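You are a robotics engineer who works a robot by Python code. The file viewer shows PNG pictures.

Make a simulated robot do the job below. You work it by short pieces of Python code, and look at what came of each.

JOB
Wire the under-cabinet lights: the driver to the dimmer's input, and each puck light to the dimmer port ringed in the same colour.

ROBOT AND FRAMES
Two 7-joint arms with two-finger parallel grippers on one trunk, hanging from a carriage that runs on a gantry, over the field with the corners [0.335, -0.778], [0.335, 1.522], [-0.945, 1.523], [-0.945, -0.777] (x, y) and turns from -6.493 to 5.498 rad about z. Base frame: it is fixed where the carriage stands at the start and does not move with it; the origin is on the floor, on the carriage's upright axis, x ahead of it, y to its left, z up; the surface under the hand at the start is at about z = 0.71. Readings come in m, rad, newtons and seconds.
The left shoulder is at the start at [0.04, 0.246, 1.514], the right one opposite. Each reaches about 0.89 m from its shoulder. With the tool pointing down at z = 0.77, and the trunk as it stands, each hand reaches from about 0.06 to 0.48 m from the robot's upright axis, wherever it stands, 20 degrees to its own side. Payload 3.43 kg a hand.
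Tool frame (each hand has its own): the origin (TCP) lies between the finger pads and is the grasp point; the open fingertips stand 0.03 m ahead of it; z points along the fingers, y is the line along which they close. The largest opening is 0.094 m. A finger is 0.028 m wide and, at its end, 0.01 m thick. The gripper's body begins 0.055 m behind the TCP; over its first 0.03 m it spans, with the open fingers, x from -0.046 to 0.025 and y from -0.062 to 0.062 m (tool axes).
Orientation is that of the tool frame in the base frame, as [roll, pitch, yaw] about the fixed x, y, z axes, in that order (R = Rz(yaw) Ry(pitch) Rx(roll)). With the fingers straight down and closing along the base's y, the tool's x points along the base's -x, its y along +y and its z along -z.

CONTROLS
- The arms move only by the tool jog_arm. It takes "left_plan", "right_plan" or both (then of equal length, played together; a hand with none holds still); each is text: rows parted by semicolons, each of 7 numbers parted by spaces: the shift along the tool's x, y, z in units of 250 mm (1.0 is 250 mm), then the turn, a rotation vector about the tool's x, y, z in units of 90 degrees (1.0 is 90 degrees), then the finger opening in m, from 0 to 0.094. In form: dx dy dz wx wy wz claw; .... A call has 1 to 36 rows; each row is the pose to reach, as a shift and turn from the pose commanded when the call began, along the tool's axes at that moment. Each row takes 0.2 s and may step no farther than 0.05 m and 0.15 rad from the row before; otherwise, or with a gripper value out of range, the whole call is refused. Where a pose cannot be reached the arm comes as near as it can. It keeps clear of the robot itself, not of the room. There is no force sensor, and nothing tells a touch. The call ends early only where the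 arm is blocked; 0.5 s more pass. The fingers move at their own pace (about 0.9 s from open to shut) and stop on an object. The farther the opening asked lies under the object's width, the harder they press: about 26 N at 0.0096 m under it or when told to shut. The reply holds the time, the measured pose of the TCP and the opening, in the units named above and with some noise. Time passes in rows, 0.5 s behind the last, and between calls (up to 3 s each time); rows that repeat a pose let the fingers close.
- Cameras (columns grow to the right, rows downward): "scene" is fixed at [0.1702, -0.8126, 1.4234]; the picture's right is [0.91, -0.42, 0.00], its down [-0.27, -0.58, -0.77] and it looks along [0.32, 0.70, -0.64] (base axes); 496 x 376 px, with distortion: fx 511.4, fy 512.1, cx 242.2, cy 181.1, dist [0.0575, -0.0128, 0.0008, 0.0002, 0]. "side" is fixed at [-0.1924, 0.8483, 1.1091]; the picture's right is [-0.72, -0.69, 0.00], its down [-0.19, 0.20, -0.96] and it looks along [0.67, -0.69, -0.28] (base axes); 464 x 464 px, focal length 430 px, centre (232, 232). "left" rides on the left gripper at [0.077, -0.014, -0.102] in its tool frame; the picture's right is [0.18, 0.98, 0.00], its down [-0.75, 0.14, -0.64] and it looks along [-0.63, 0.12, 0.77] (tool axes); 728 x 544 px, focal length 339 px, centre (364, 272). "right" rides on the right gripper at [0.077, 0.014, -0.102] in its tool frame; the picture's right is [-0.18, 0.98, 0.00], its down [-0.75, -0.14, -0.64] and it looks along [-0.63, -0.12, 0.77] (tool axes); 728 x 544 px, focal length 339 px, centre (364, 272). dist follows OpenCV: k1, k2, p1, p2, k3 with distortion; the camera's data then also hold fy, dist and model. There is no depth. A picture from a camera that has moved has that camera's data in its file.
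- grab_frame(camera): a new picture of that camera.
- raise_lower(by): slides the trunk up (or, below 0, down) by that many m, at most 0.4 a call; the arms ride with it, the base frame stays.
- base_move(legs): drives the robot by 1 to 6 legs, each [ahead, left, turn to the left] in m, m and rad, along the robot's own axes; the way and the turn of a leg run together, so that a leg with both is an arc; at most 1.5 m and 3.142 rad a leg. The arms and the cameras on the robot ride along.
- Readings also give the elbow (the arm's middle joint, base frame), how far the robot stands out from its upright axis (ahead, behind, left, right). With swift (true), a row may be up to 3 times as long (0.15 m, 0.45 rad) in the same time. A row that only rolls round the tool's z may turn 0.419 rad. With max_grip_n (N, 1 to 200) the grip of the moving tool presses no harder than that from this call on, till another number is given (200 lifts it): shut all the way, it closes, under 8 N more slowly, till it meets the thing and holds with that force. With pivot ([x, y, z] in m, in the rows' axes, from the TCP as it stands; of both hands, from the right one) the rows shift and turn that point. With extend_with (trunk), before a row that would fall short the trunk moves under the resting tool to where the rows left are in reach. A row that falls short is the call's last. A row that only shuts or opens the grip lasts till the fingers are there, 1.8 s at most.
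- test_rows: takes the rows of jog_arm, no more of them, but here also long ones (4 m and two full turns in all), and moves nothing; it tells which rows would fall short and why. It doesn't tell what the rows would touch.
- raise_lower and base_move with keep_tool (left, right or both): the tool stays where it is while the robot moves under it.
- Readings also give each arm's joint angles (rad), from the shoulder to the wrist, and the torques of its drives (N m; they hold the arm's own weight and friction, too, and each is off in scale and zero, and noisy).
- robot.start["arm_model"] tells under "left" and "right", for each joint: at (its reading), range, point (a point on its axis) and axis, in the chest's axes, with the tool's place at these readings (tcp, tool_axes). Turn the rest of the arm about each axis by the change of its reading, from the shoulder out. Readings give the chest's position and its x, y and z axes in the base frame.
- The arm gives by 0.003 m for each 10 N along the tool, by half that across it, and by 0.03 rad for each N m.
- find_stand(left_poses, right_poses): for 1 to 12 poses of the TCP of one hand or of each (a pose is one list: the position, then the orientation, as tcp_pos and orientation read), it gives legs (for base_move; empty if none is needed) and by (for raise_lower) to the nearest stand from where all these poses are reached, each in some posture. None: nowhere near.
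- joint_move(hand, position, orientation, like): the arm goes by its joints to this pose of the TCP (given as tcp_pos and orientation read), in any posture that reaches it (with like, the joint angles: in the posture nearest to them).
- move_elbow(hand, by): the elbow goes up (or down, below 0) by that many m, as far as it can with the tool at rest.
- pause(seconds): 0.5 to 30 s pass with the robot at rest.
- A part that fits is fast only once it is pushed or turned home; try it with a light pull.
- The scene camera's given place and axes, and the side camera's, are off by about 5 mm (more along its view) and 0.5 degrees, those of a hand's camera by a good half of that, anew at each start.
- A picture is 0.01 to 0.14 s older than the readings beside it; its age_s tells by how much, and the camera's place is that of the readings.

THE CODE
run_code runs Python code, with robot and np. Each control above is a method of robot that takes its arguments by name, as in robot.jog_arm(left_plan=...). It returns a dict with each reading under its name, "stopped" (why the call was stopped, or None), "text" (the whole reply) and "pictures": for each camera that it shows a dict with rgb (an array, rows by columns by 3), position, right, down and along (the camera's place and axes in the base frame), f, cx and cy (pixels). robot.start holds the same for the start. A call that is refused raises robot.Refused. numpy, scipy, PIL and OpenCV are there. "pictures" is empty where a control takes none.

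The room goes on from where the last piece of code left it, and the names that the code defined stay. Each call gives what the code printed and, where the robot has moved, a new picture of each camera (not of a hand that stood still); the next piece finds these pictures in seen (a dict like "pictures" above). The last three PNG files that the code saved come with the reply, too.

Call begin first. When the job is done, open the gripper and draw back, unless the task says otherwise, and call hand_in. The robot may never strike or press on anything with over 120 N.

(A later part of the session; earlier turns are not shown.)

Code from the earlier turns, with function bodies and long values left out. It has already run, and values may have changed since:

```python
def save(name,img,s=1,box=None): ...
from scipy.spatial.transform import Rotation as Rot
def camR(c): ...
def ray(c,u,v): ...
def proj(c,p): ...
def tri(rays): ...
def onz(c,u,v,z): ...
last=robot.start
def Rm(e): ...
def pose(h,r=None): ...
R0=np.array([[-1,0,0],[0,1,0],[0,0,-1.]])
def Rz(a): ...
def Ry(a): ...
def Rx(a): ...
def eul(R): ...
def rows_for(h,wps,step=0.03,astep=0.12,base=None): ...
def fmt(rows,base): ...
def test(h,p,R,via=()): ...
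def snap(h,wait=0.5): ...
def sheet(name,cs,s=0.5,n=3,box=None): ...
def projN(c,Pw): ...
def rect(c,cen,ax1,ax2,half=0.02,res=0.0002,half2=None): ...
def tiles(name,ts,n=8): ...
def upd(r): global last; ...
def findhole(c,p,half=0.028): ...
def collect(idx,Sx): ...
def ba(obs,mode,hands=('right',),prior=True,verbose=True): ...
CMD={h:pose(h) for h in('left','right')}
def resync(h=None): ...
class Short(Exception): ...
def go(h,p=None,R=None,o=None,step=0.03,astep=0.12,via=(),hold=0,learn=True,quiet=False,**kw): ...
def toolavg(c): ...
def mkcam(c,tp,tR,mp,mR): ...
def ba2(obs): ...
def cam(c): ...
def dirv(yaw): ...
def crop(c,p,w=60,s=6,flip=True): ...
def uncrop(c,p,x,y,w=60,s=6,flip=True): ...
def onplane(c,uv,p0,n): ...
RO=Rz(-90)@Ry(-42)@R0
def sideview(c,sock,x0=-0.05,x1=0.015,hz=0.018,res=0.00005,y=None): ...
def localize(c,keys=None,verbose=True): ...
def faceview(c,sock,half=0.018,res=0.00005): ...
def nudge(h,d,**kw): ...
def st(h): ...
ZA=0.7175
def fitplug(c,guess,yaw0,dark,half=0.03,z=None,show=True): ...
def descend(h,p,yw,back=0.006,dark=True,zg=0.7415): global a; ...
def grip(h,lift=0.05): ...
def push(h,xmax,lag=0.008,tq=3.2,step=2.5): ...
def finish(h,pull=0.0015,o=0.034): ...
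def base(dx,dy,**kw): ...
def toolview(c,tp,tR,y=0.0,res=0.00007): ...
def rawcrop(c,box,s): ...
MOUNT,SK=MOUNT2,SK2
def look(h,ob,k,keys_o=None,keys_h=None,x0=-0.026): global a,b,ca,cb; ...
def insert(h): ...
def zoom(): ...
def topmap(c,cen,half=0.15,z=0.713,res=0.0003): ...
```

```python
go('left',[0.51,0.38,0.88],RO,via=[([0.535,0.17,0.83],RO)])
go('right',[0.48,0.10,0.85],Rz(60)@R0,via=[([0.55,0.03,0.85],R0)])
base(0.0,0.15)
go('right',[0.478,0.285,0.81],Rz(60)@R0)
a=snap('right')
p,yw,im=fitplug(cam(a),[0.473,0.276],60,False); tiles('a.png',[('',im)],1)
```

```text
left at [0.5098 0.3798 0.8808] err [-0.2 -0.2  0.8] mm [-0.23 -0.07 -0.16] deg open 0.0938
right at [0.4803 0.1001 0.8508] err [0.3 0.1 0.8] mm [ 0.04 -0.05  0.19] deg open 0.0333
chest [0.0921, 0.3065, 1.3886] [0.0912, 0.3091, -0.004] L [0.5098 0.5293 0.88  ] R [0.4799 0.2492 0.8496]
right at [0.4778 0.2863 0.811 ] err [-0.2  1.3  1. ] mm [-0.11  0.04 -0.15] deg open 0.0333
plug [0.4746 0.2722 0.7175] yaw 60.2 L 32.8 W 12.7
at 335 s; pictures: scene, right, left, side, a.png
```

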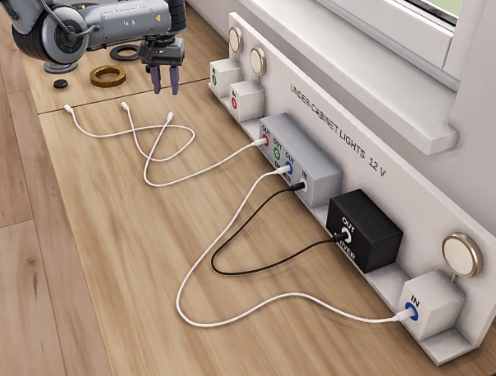

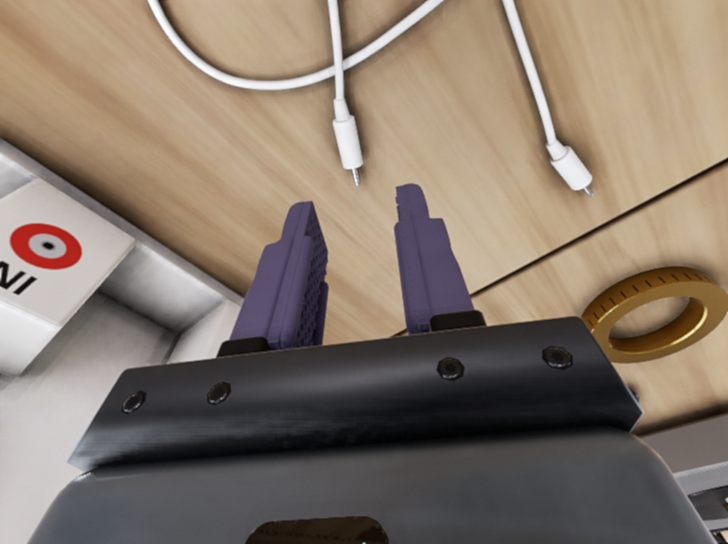

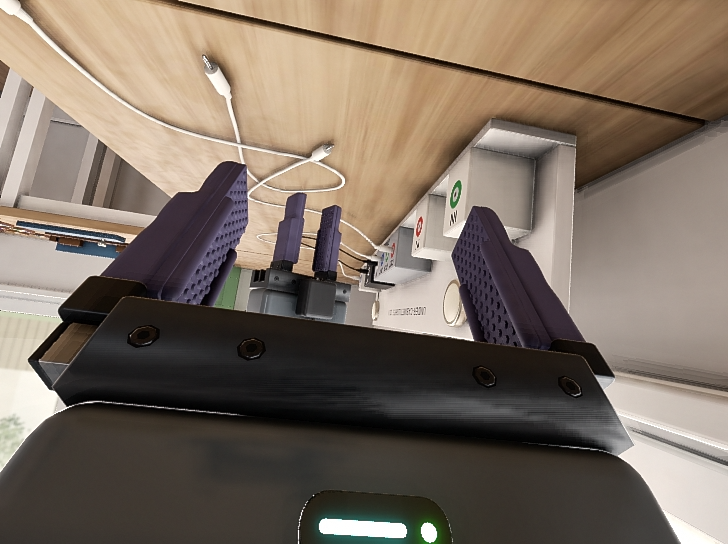

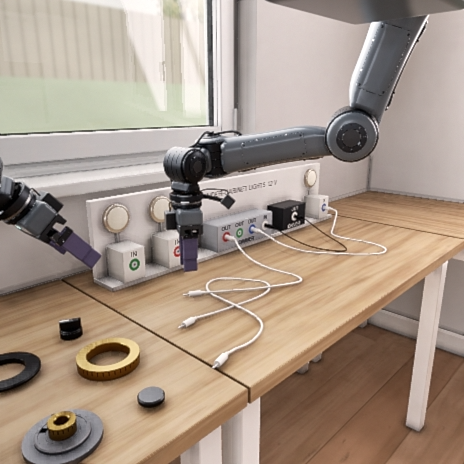

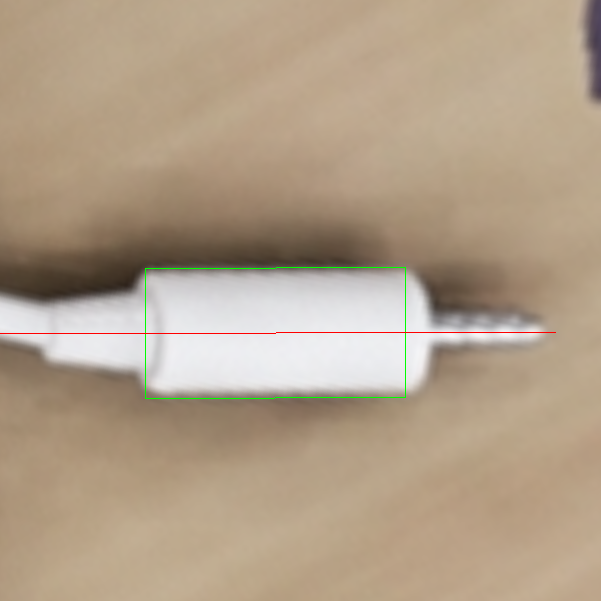

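```python
go('right',o=0.028,hold=2)
pm,ywm=descend('right',p,yw,back=0.007,dark=False,zg=0.741)
```

```text
right at [0.4778 0.2864 0.811 ] err [-0.1  0.8  0.5] mm [ 0.04 -0.04 -0.07] deg open 0.0276
right at [0.4723 0.2659 0.7677] err [ 1.2 -0.3 -0.3] mm [-0.18  0.14  0.15] deg open 0.0276
plug [0.4741 0.2716 0.7175] yaw 60.1 L 34.3 W 12.9
right at [0.4693 0.2667 0.7415] err [-1.6  1.1  0.5] mm [-0.13  0.24  0.34] deg open 0.0276
at 339 s; pictures: scene, right, side, a.png
```

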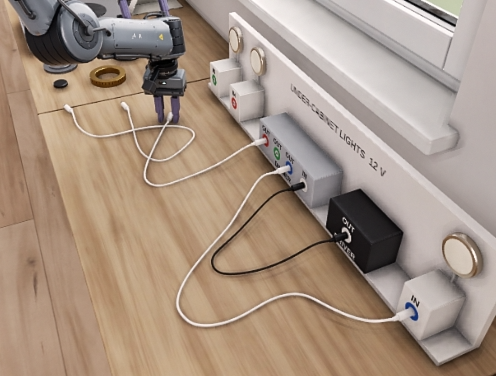

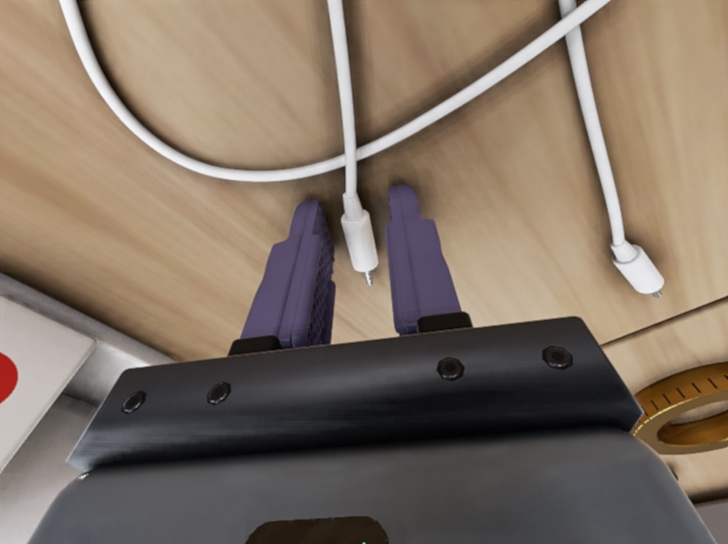

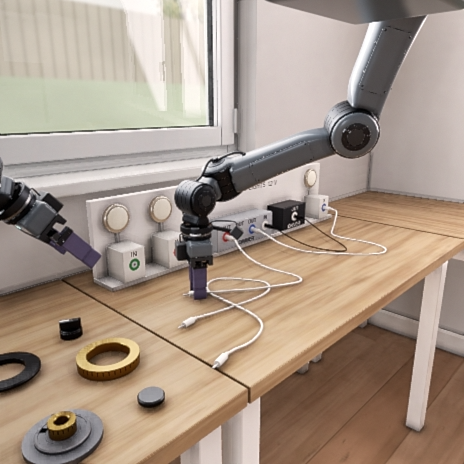

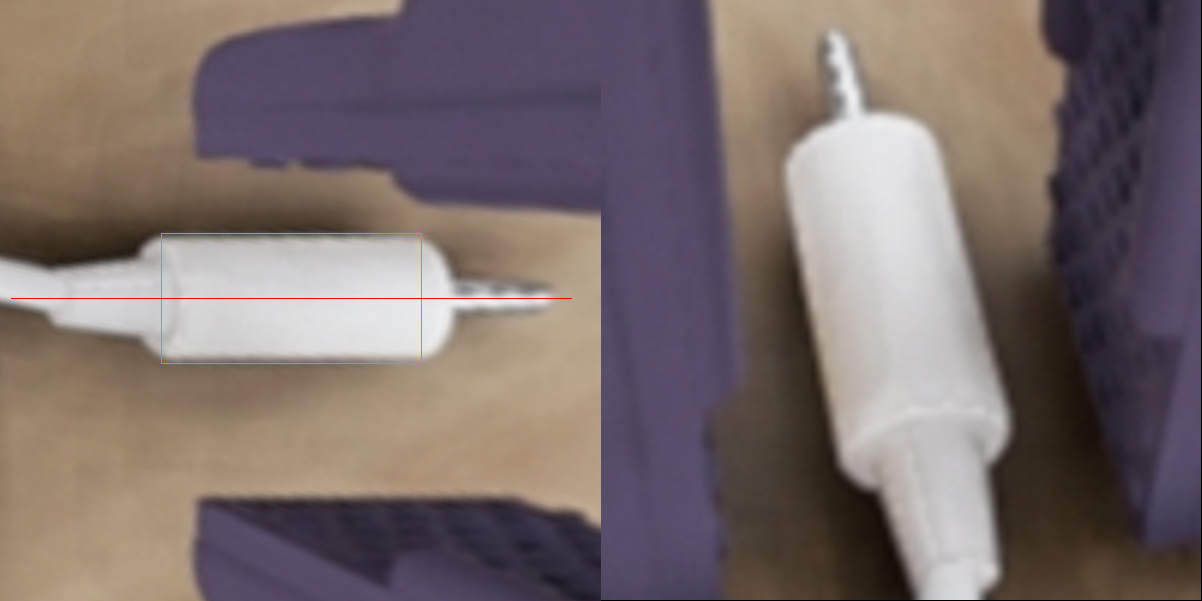

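```python
grip('right',0.05)
go('right',[0.56,0.197,0.7875],R0,via=[([0.52,0.19,0.84],Rz(40)@R0),([0.555,0.12,0.81],Rz(15)@R0),([0.555,0.13,0.79],Rz(10)@R0)],step=0.015,astep=0.1)
go('left',[0.547,0.31,0.787],Rz(-88)@Ry(-42)@R0,via=[([0.535,0.37,0.82],RO)],step=0.02)
a=snap('right'); b=snap('left',0); cb=localize(b,['pr'])
tiles('a.png',[('',sideview(cb,SK['pr'],-0.07,0.01))],1); print(CMD['right'][0],np.degrees(Rot.from_matrix(CMD['right'][1]@R0.T).as_rotvec()),last['right_joint angles'])
```

```text
right at [0.4694 0.2666 0.7416] err [-1.5  1.   0.6] mm [-0.03  0.06  0.17] deg open 0.0106
right at [0.4703 0.2652 0.7918] err [-0.6 -0.4  0.8] mm [ 0.03 -0.06  0.17] deg open 0.0107
right at [0.559  0.1981 0.7883] err [-1.   1.1  0.8] mm [ 0.21 -0.29 -0.09] deg open 0.0107
left at [0.5476 0.3091 0.788 ] err [ 0.6 -0.9  1. ] mm [ 0.06  0.07 -0.22] deg open 0.0938
left ['pr'] shift [ 0.05  0.07 -0.23  0.23  0.13  0.08] res [ 0.01 -0.01] tcp [0.5485 0.3091 0.7882] rot [-32.24 -33.14 -83.94]
[0.5598 0.1973 0.7877] [ 0.0514 -0.0717 -0.0227] [0.257, 0.026, -0.326, 1.173, -0.574, -1.374, 0.876]
at 350 s; pictures: scene, right, left, side, a.png
```

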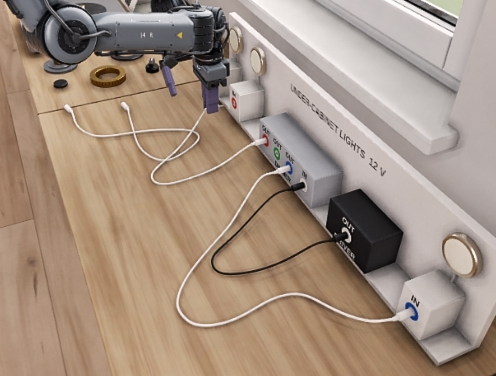

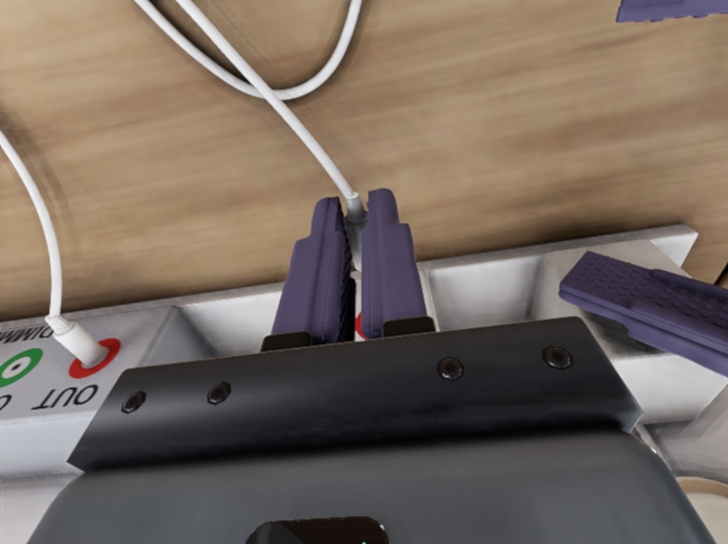

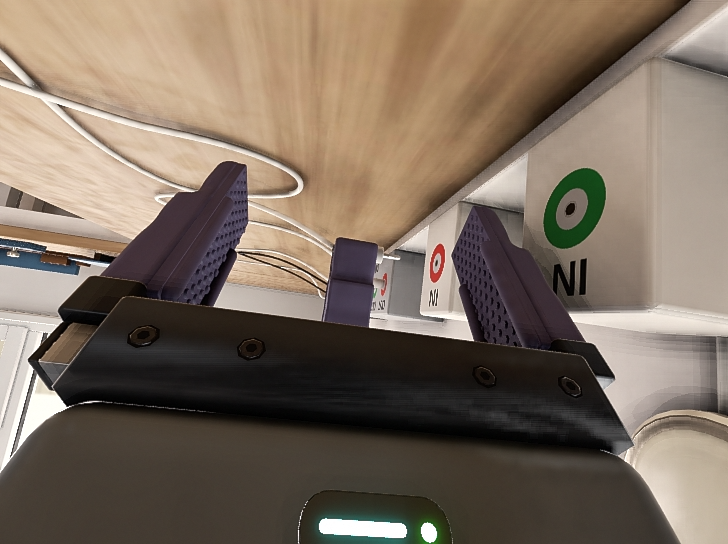

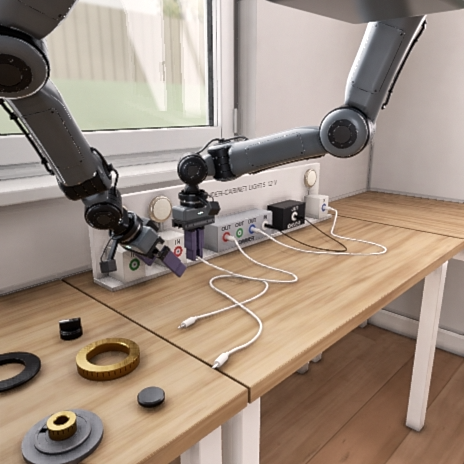

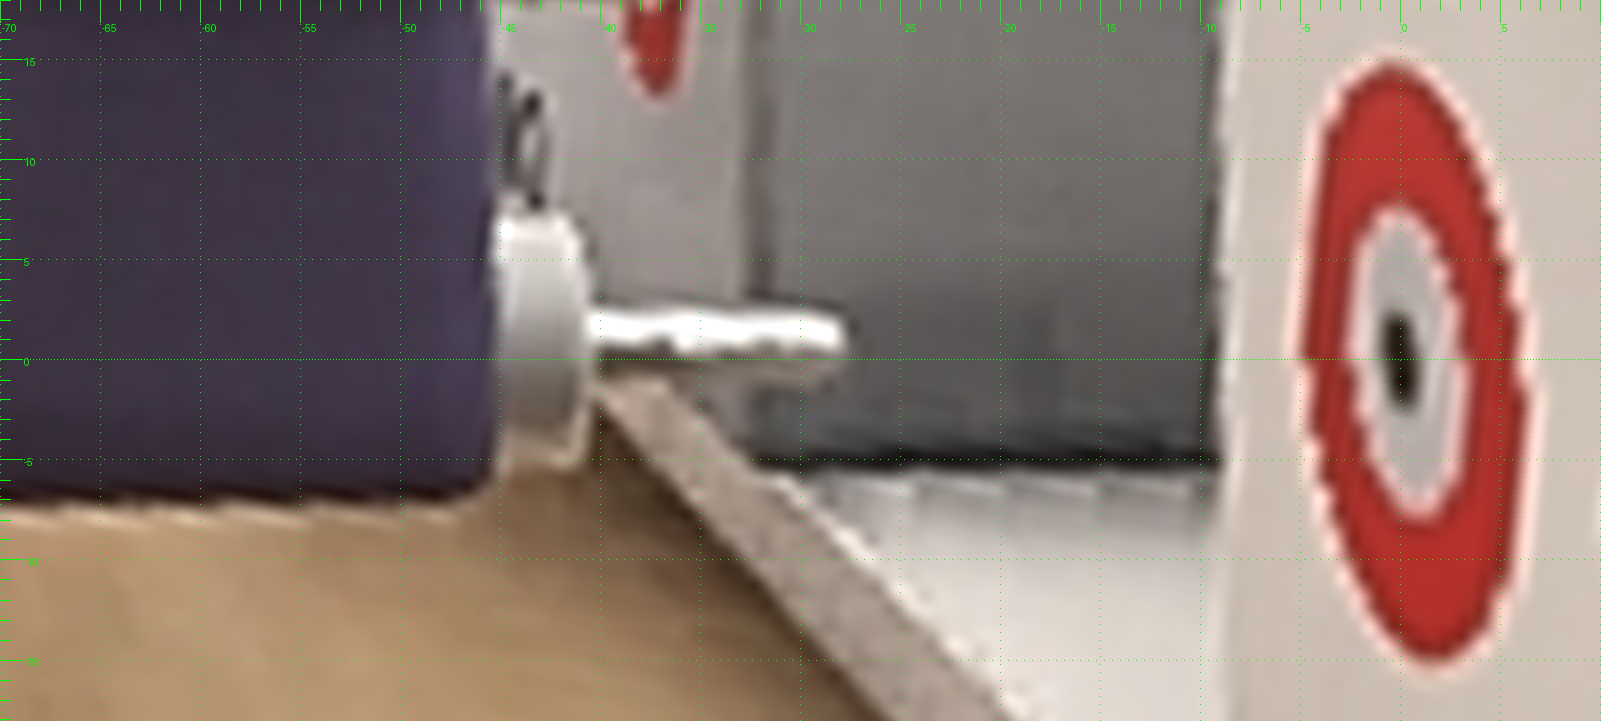

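```python
go('right',CMD['right'][0]+[0.024,-0.0002,-0.0013],Ry(-1)@CMD['right'][1],step=0.007,learn=False)
look('right','left','pr',['pr'],['none'])
```

```text
right at [0.5838 0.1957 0.787 ] err [ 0.  -1.4  0.6] mm [ 0.1  -0.19 -0.01] deg open 0.0107
no holes
left ['pr'] shift [-0.53 -0.16 -0.15  0.11  0.2  -0.58] res [-0.03 -0.01] tcp [0.5481 0.3096 0.7883] rot [-32.27 -33.14 -83.98]
tip y - socket y (mm) 0.61 torq [15.26, -4.59, 0.02, 7.48, 0.08, 0.05, -0.09] cmd [0.5838 0.1971 0.7864]
at 352 s; pictures: scene, right, side, a.png
```

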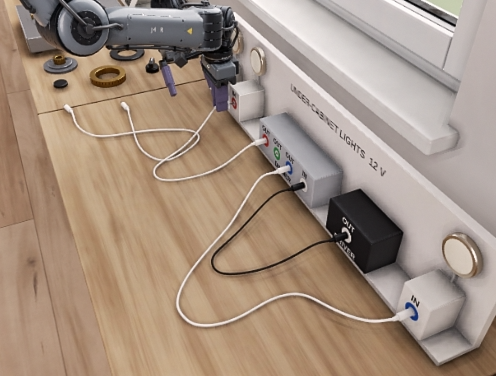

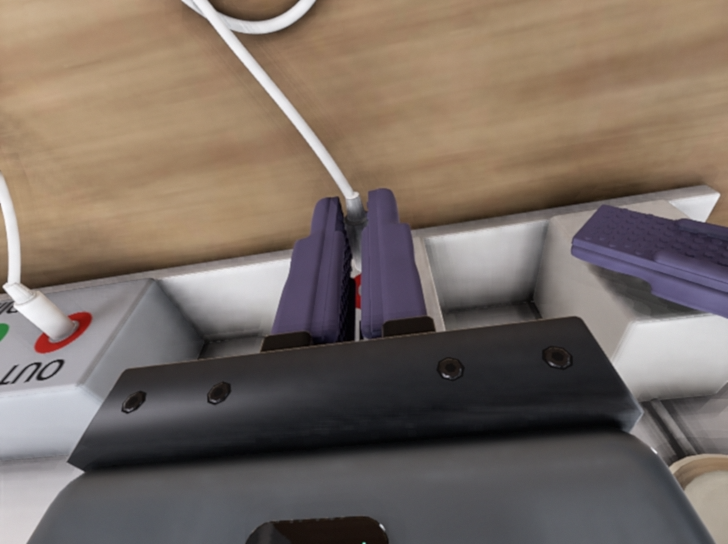

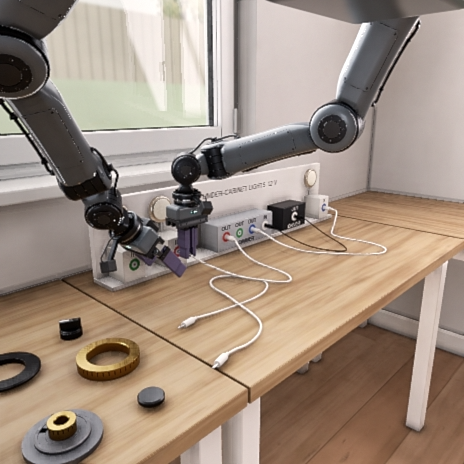

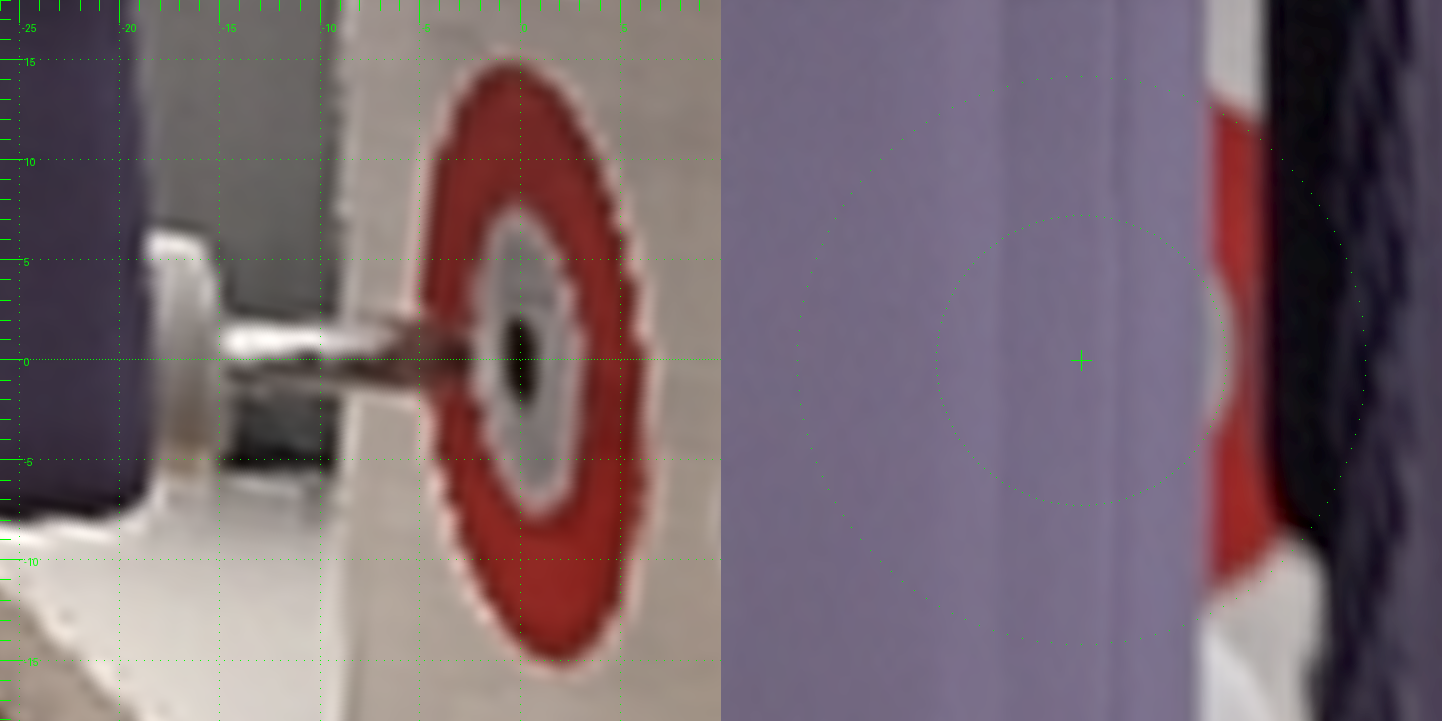

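```python
nudge('right',[1,0,-0.1])
ok=insert('right')
look('right','left','pr',['none'],['none'])
```

```text
right at [0.5851 0.1976 0.7861] err [ 0.3  0.5 -0.2] mm [ 0.15 -0.19  0.12] deg open 0.0107
cmd 0.5873 meas [0.5876 0.1973 0.7864] tq [0.12, 0.09, -0.11] open 0.0107
cmd 0.5897 meas [0.5892 0.1974 0.7864] tq [0.15, 0.18, -0.06] open 0.0107
cmd 0.5922 meas [0.5892 0.1971 0.7872] tq [0.36, 0.43, -0.16] open 0.0107
cmd 0.5947 meas [0.5942 0.1972 0.7858] tq [0.46, 0.53, -0.16] open 0.0107
cmd 0.5972 meas [0.5942 0.1974 0.7866] tq [0.39, 0.65, -0.15] open 0.0107
cmd 0.5997 meas [0.5958 0.1977 0.7855] tq [0.77, 1.14, -0.16] open 0.0107
cmd 0.6022 meas [0.5965 0.1967 0.7866] tq [1.18, 1.57, -0.24] open 0.0107
cmd 0.6047 meas [0.6001 0.1976 0.7869] tq [0.99, 1.28, -0.11] open 0.0107
cmd 0.6072 meas [0.6015 0.1969 0.787 ] tq [1.26, 1.53, -0.15] open 0.0107
cmd 0.6097 meas [0.6017 0.1969 0.7869] tq [1.7, 1.96, -0.17] open 0.011
no holes
no holes
tip y - socket y (mm) -0.49 torq [22.59, -1.87, 2.12, 8.62, 1.77, 2.01, -0.18] cmd [0.6097 0.1971 0.7863]
at 358 s; pictures: scene, right, left, side, a.png
```

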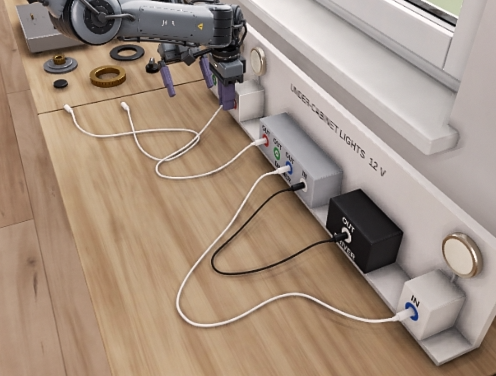

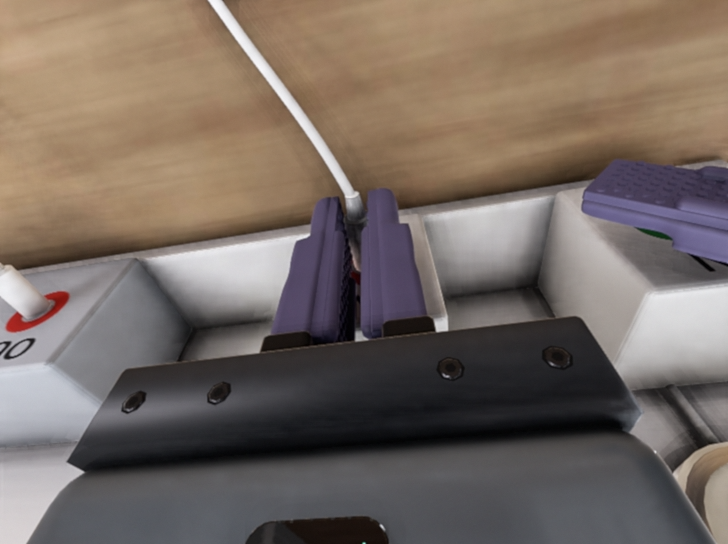

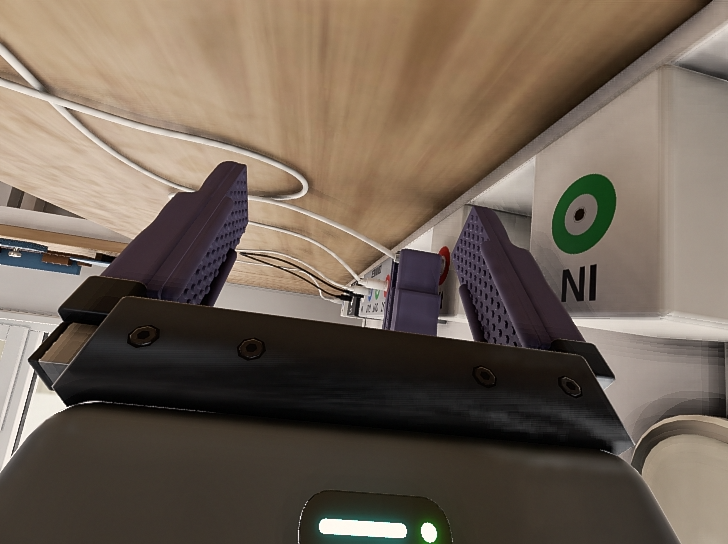

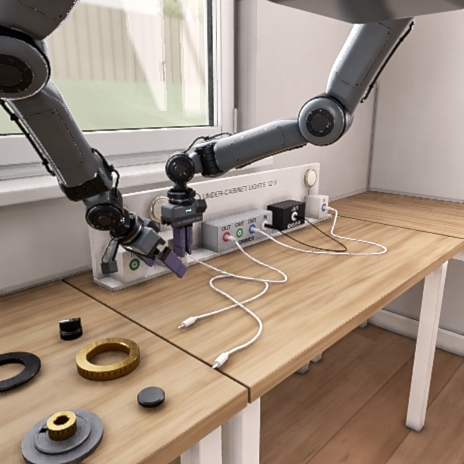

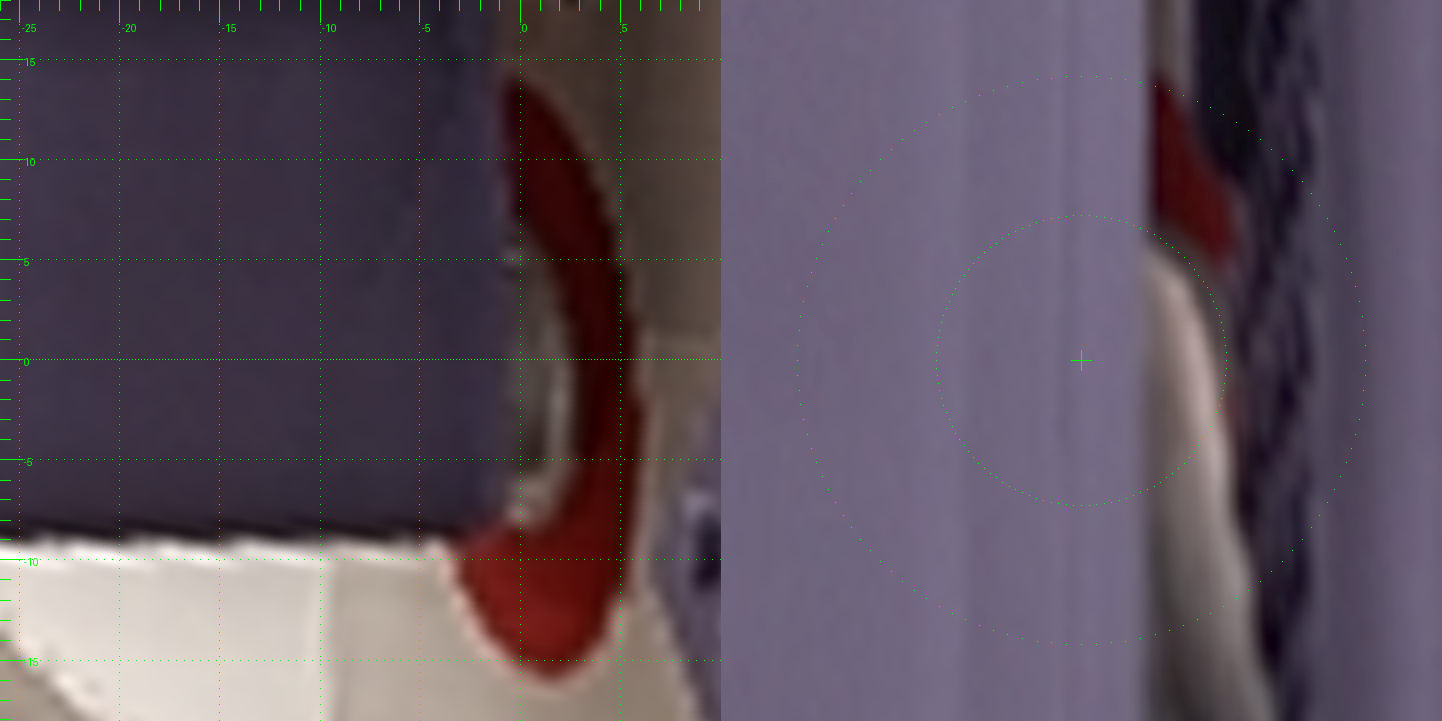

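```python
nudge('right',[2,0,0]); st('right')
finish('right',pull=0.0025)
look('right','left','pr',['pg'],['none'],x0=-0.03)
```

```text
right at [0.6019 0.1969 0.7867] err [-9.8 -0.2  0.4] mm [-0.08  1.13  0.23] deg open 0.0109
    cmd x 0.6117  tq [2.06, 2.42]
cmd 0.6025 meas [0.6008 0.1976 0.785 ] tq [0.43, 0.55, -0.13]
cmd 0.5990 meas [0.6006 0.1976 0.7849] tq [-0.35, -0.54, -0.08]
cmd 0.6035 meas [0.6007 0.1976 0.785 ] tq [0.33, 0.17, -0.12]
right at [0.6032 0.1976 0.7876] err [-0.3  0.5  1.3] mm [-0.09 -0.07  0.06] deg open 0.0338
right at [0.5921 0.1972 0.8377] err [-1.4  0.1  1.4] mm [-0.09 -0.07  0.06] deg open 0.0338
no holes
left ['pg'] shift [ 0.2   0.2  -0.07  0.03 -0.    0.09] res [ 0.01 -0.  ] tcp [0.5478 0.3091 0.7883] rot [-32.31 -33.18 -83.94]
tip y - socket y (mm) -0.68 torq [15.84, -4.18, -0.26, 7.56, -0.01, 0.03, -0.15] cmd [0.5935 0.1971 0.8363]
at 365 s; pictures: scene, right, left, side, a.png
```

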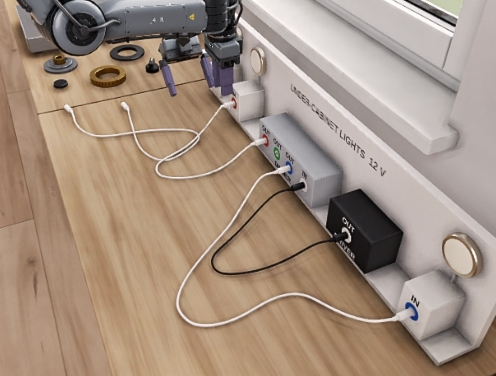

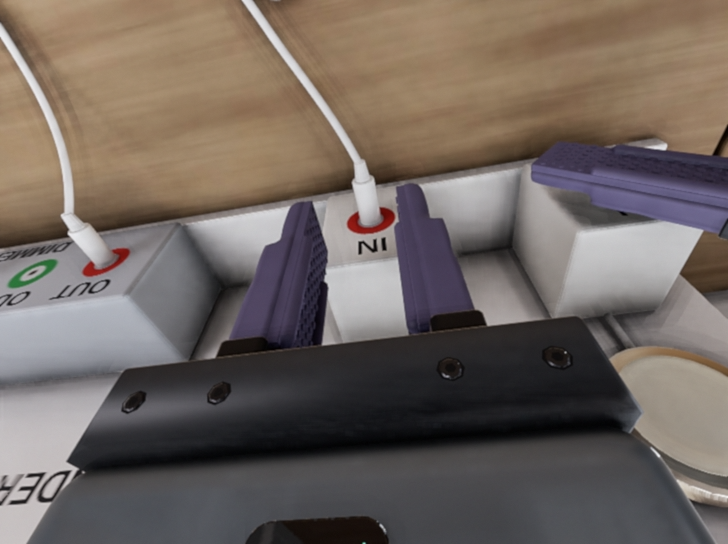

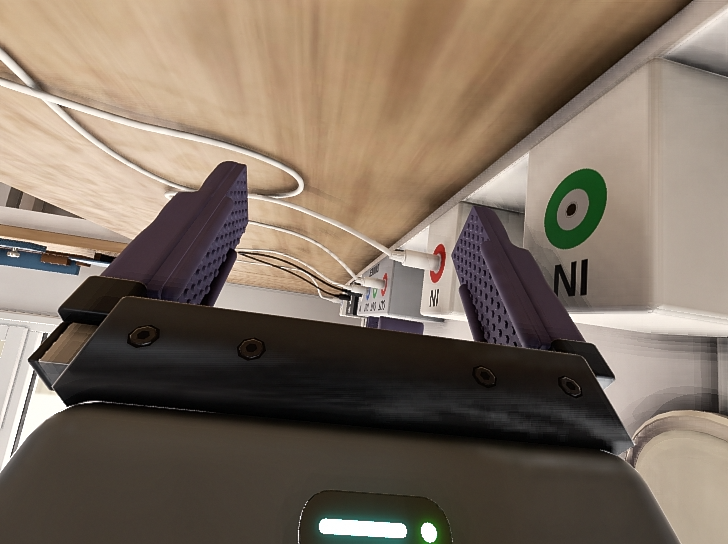

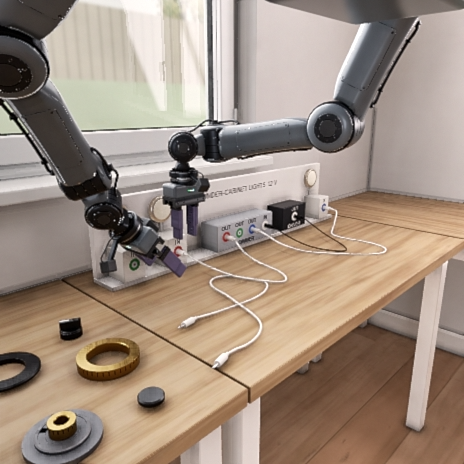

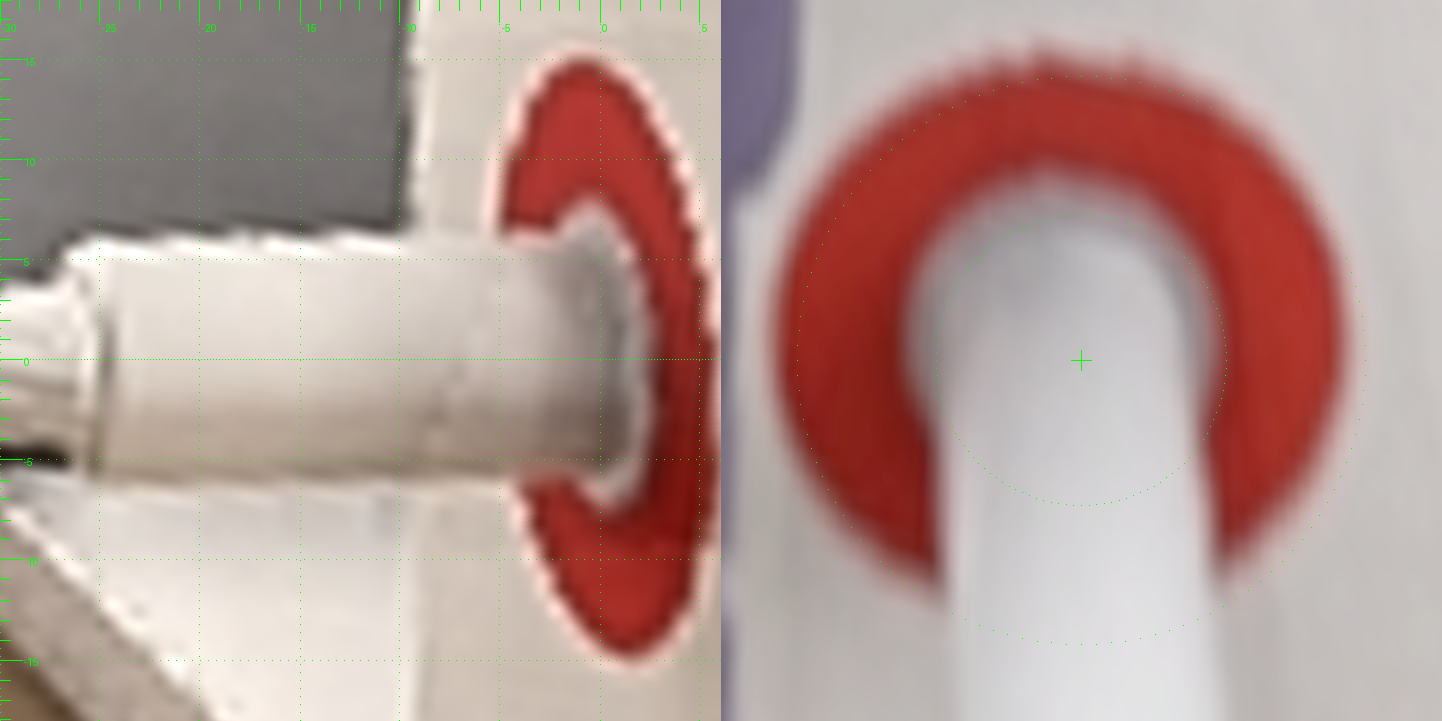

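```python
go('left',[0.53,0.58,0.89],RO,via=[([0.535,0.34,0.83],RO)])
go('right',[0.46,0.22,0.86],Rz(90)@R0,via=[([0.55,0.197,0.86],R0)])
a=snap('right'); m=topmap(cam(a),[0.46,0.18],0.17)
base(-0.13,0.10)
go('right',[0.25,0.415,0.81],Rz(115)@R0)
a=snap('right')
tiles('a.png',[('',m)],1)
```

```text
left at [0.5288 0.5774 0.8887] err [-1.2 -2.6 -1.3] mm [-0.06 -0.07 -0.04] deg open 0.0938
right at [0.4598 0.2182 0.8604] err [-0.2 -1.8  0.4] mm [ 0.06 -0.15  0.16] deg open 0.0338
chest [-0.0394, 0.4049, 1.3884] [-0.039, 0.4077, -0.002] L [0.3994 0.6793 0.8896] R [0.3295 0.3183 0.8605]
right at [0.2519 0.4148 0.8095] err [ 1.9 -0.2 -0.5] mm [ 0.04 -0.08  0.03] deg open 0.0338
at 376 s; pictures: scene, right, left, side, a.png
```

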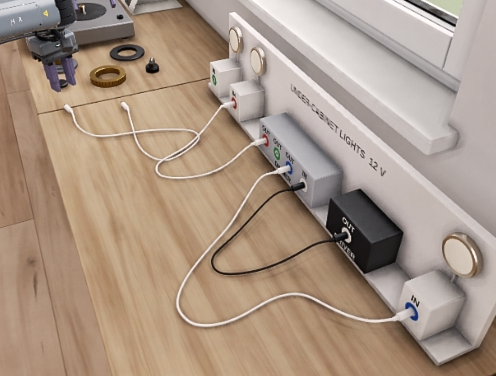

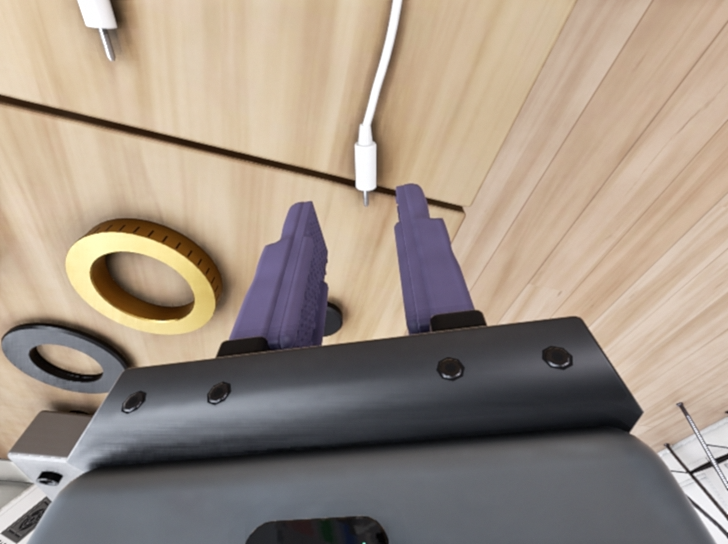

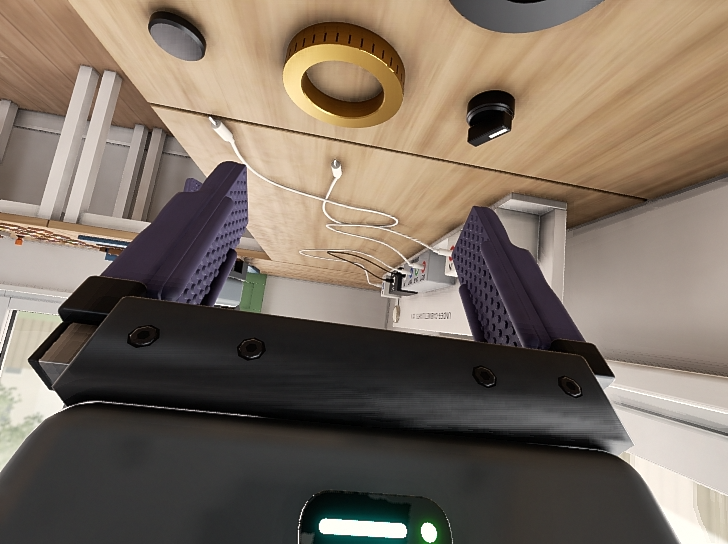

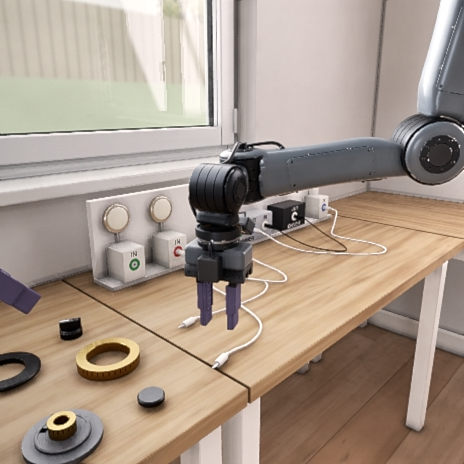

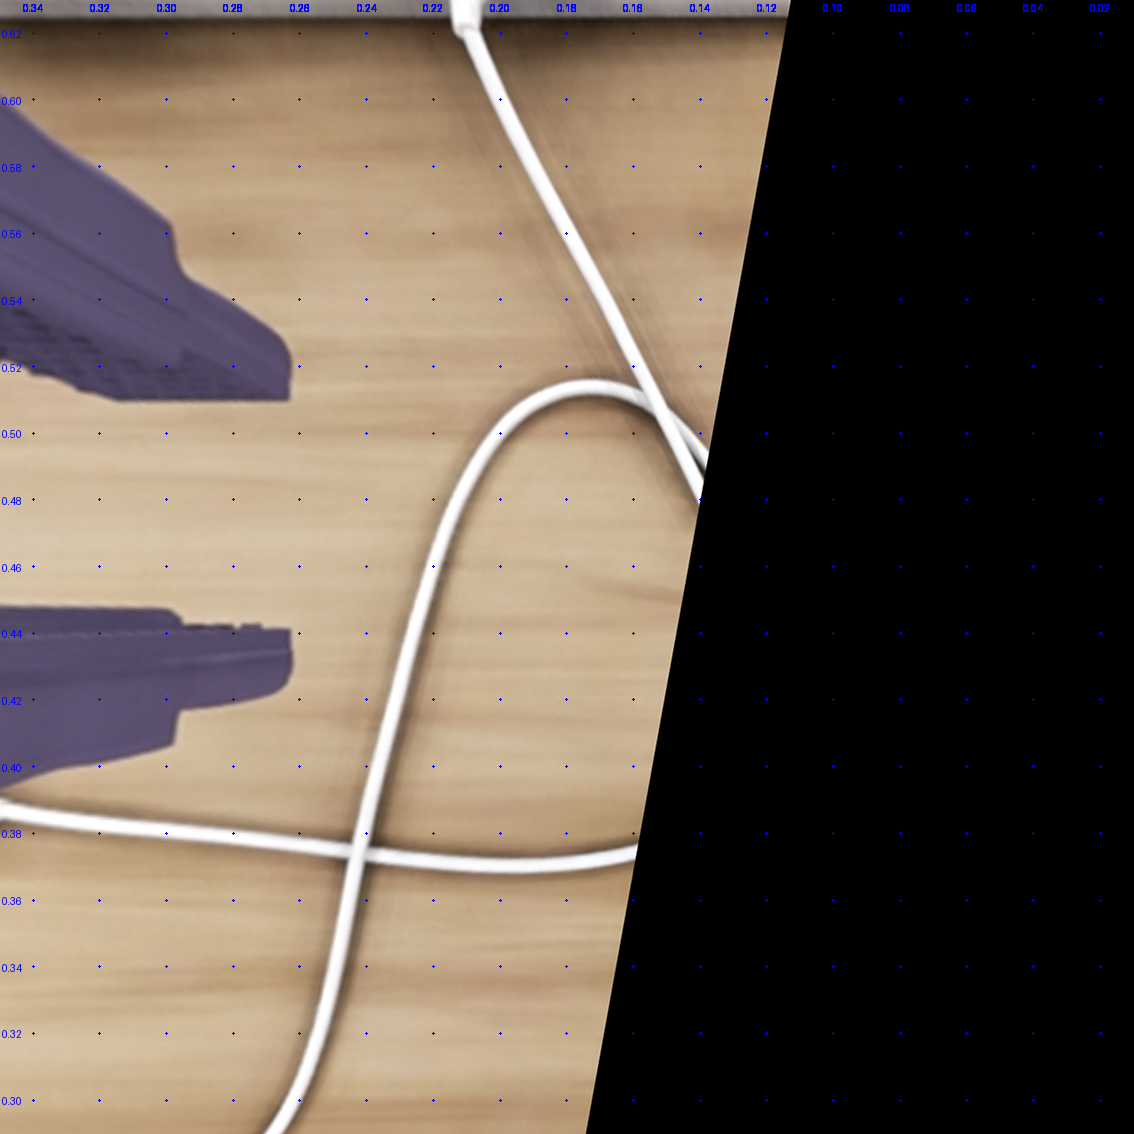

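```python
g=onz(cam(a),366,166,ZA)
p,yw,im=fitplug(cam(a),g,106,False)
pm,ywm=descend('right',p,yw,back=0.007,dark=False,zg=0.741)
```

```text
plug [0.2487 0.4162 0.7175] yaw 105.5 L 33.5 W 12.7
right at [0.2511 0.4099 0.7692] err [0.5 0.4 1.2] mm [ 0.08 -0.07 -0.14] deg open 0.0338
plug [0.2483 0.4155 0.7175] yaw 105.5 L 34.7 W 12.8
right at [0.2497 0.4104 0.742 ] err [-0.7  1.6  1. ] mm [ 0.13 -0.06 -0.09] deg open 0.0338
at 379 s; pictures: scene, right, side, a.png
```

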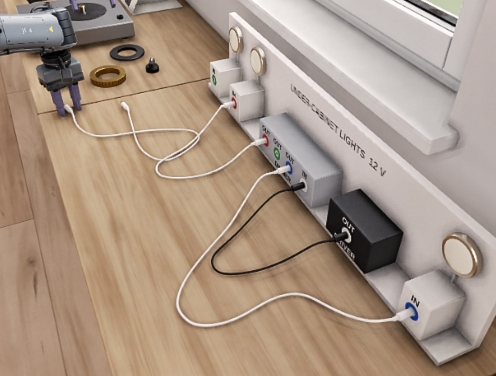

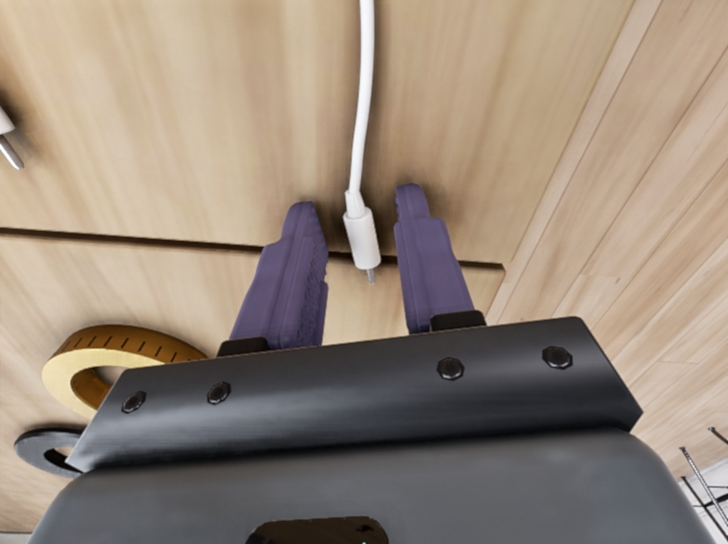

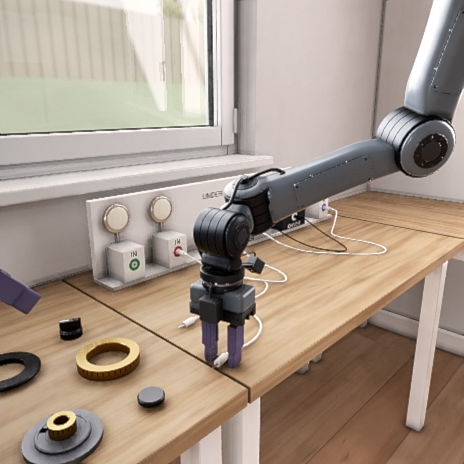

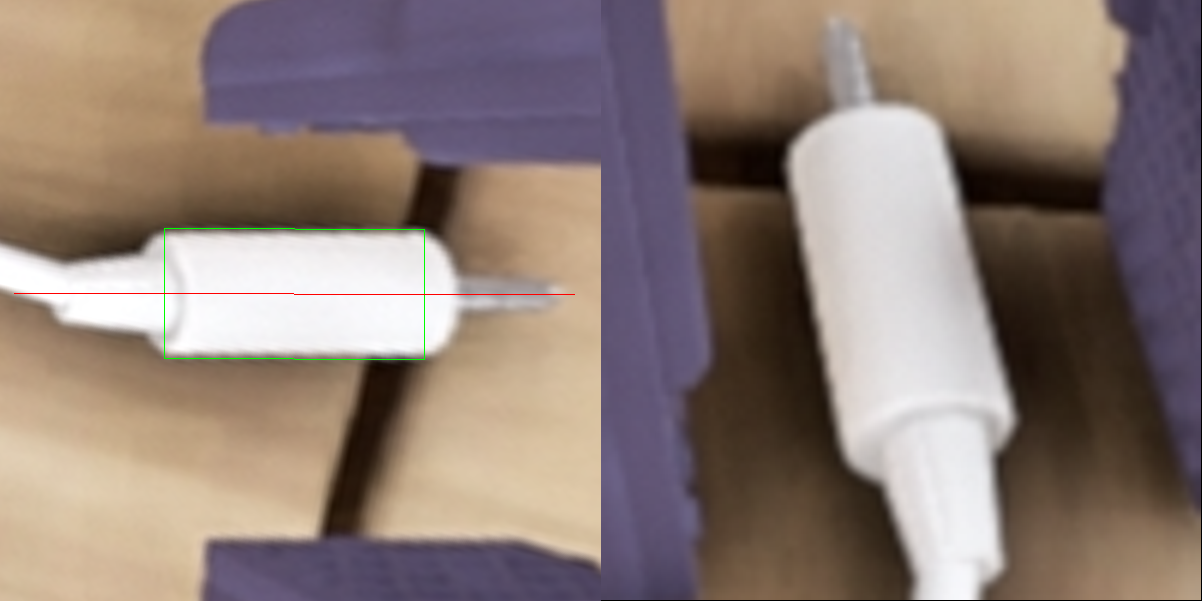

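```python
nudge('right',list(-1.0*dirv(105.5)+[0,0,-0.5]))
grip('right',0.04)
go('right',[0.36,0.46,0.89],Rz(95)@R0,via=[([0.27,0.45,0.85],Rz(105)@R0)],step=0.015)
for i in range(2): r=upd(robot.raise_lower(by=0.10))
resync(); print(pose('right')[0],pose('left')[0],last['trunk travel left (down, up)'])
```

```text
right at [0.2513 0.4094 0.7407] err [0.6 1.6 0.2] mm [ 0.08 -0.07 -0.09] deg open 0.0338
right at [0.2512 0.4094 0.7407] err [0.5 1.6 0.2] mm [ 0.08 -0.07 -0.09] deg open 0.0106
right at [0.2512 0.4096 0.783 ] err [0.5 1.8 2.5] mm [ 0.08 -0.07 -0.09] deg open 0.0106
right at [0.3595 0.4617 0.8898] err [-0.5  1.7 -0.2] mm [-0.08  0.2   0.14] deg open 0.0106
[0.3592 0.4607 1.0907] [0.3986 0.6784 1.0881] [-0.741, 0.04]
at 391 s; pictures: scene, right, left, side
```

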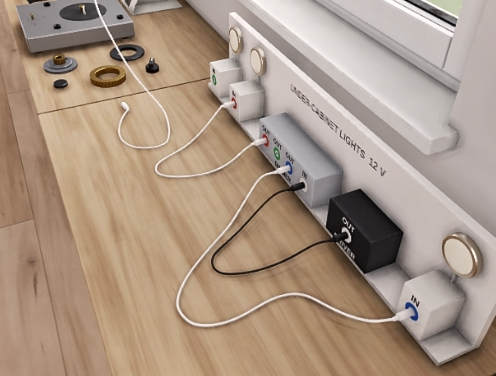

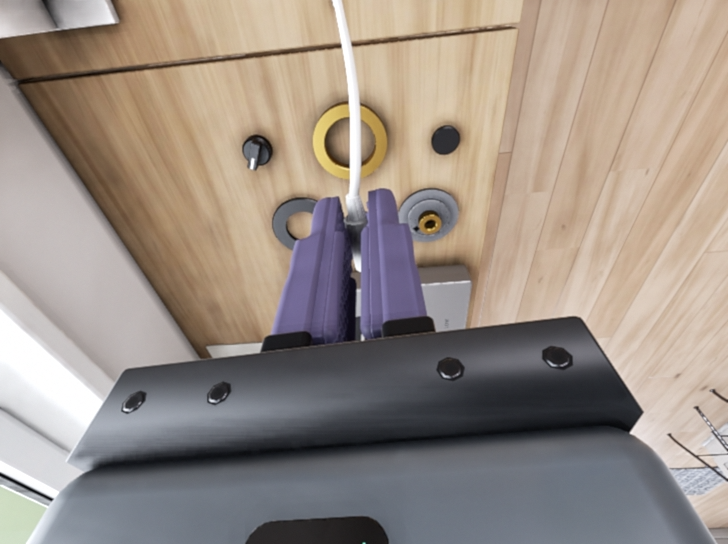

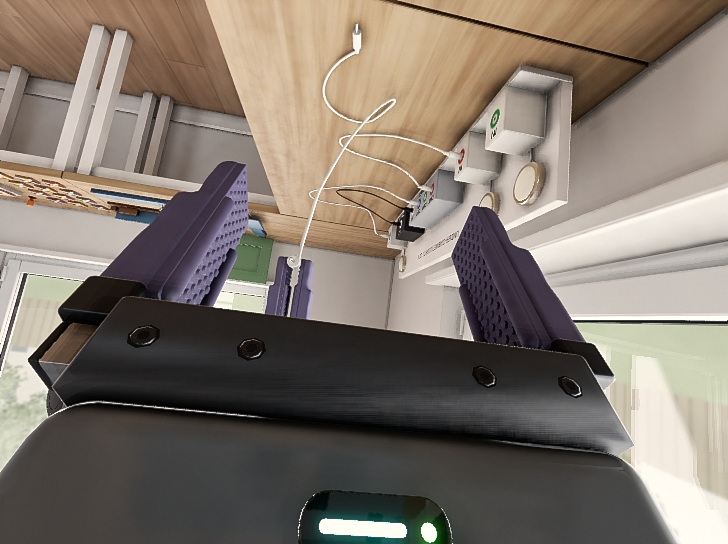

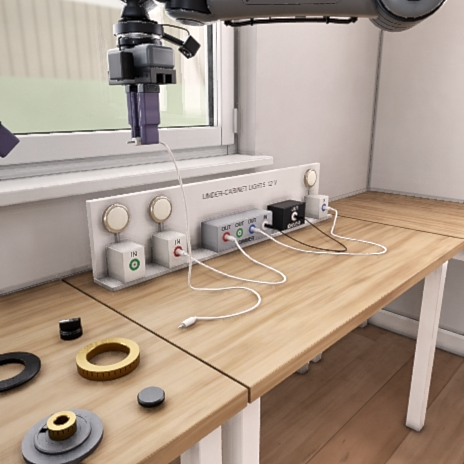

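```python
go('right',[0.31,-0.01,1.075],Rz(35)@R0,via=[([0.43,0.30,1.085],Rz(75)@R0),([0.40,0.15,1.08],Rz(50)@R0)],step=0.02,astep=0.1)
r=upd(robot.raise_lower(by=-0.09)); resync()
go('right',[0.34,-0.08,0.98],Rz(15)@R0,step=0.015)
```

```text
right at [ 0.3078 -0.0082  1.0741] err [-2.2  1.8 -0.9] mm [ 0.07  0.05 -0.02] deg open 0.0106
right at [ 0.3401 -0.0796  0.9814] err [0.1 0.4 1.4] mm [-0.27 -0.01 -0.24] deg open 0.0105
at 401 s; pictures: scene, right, left, side
```

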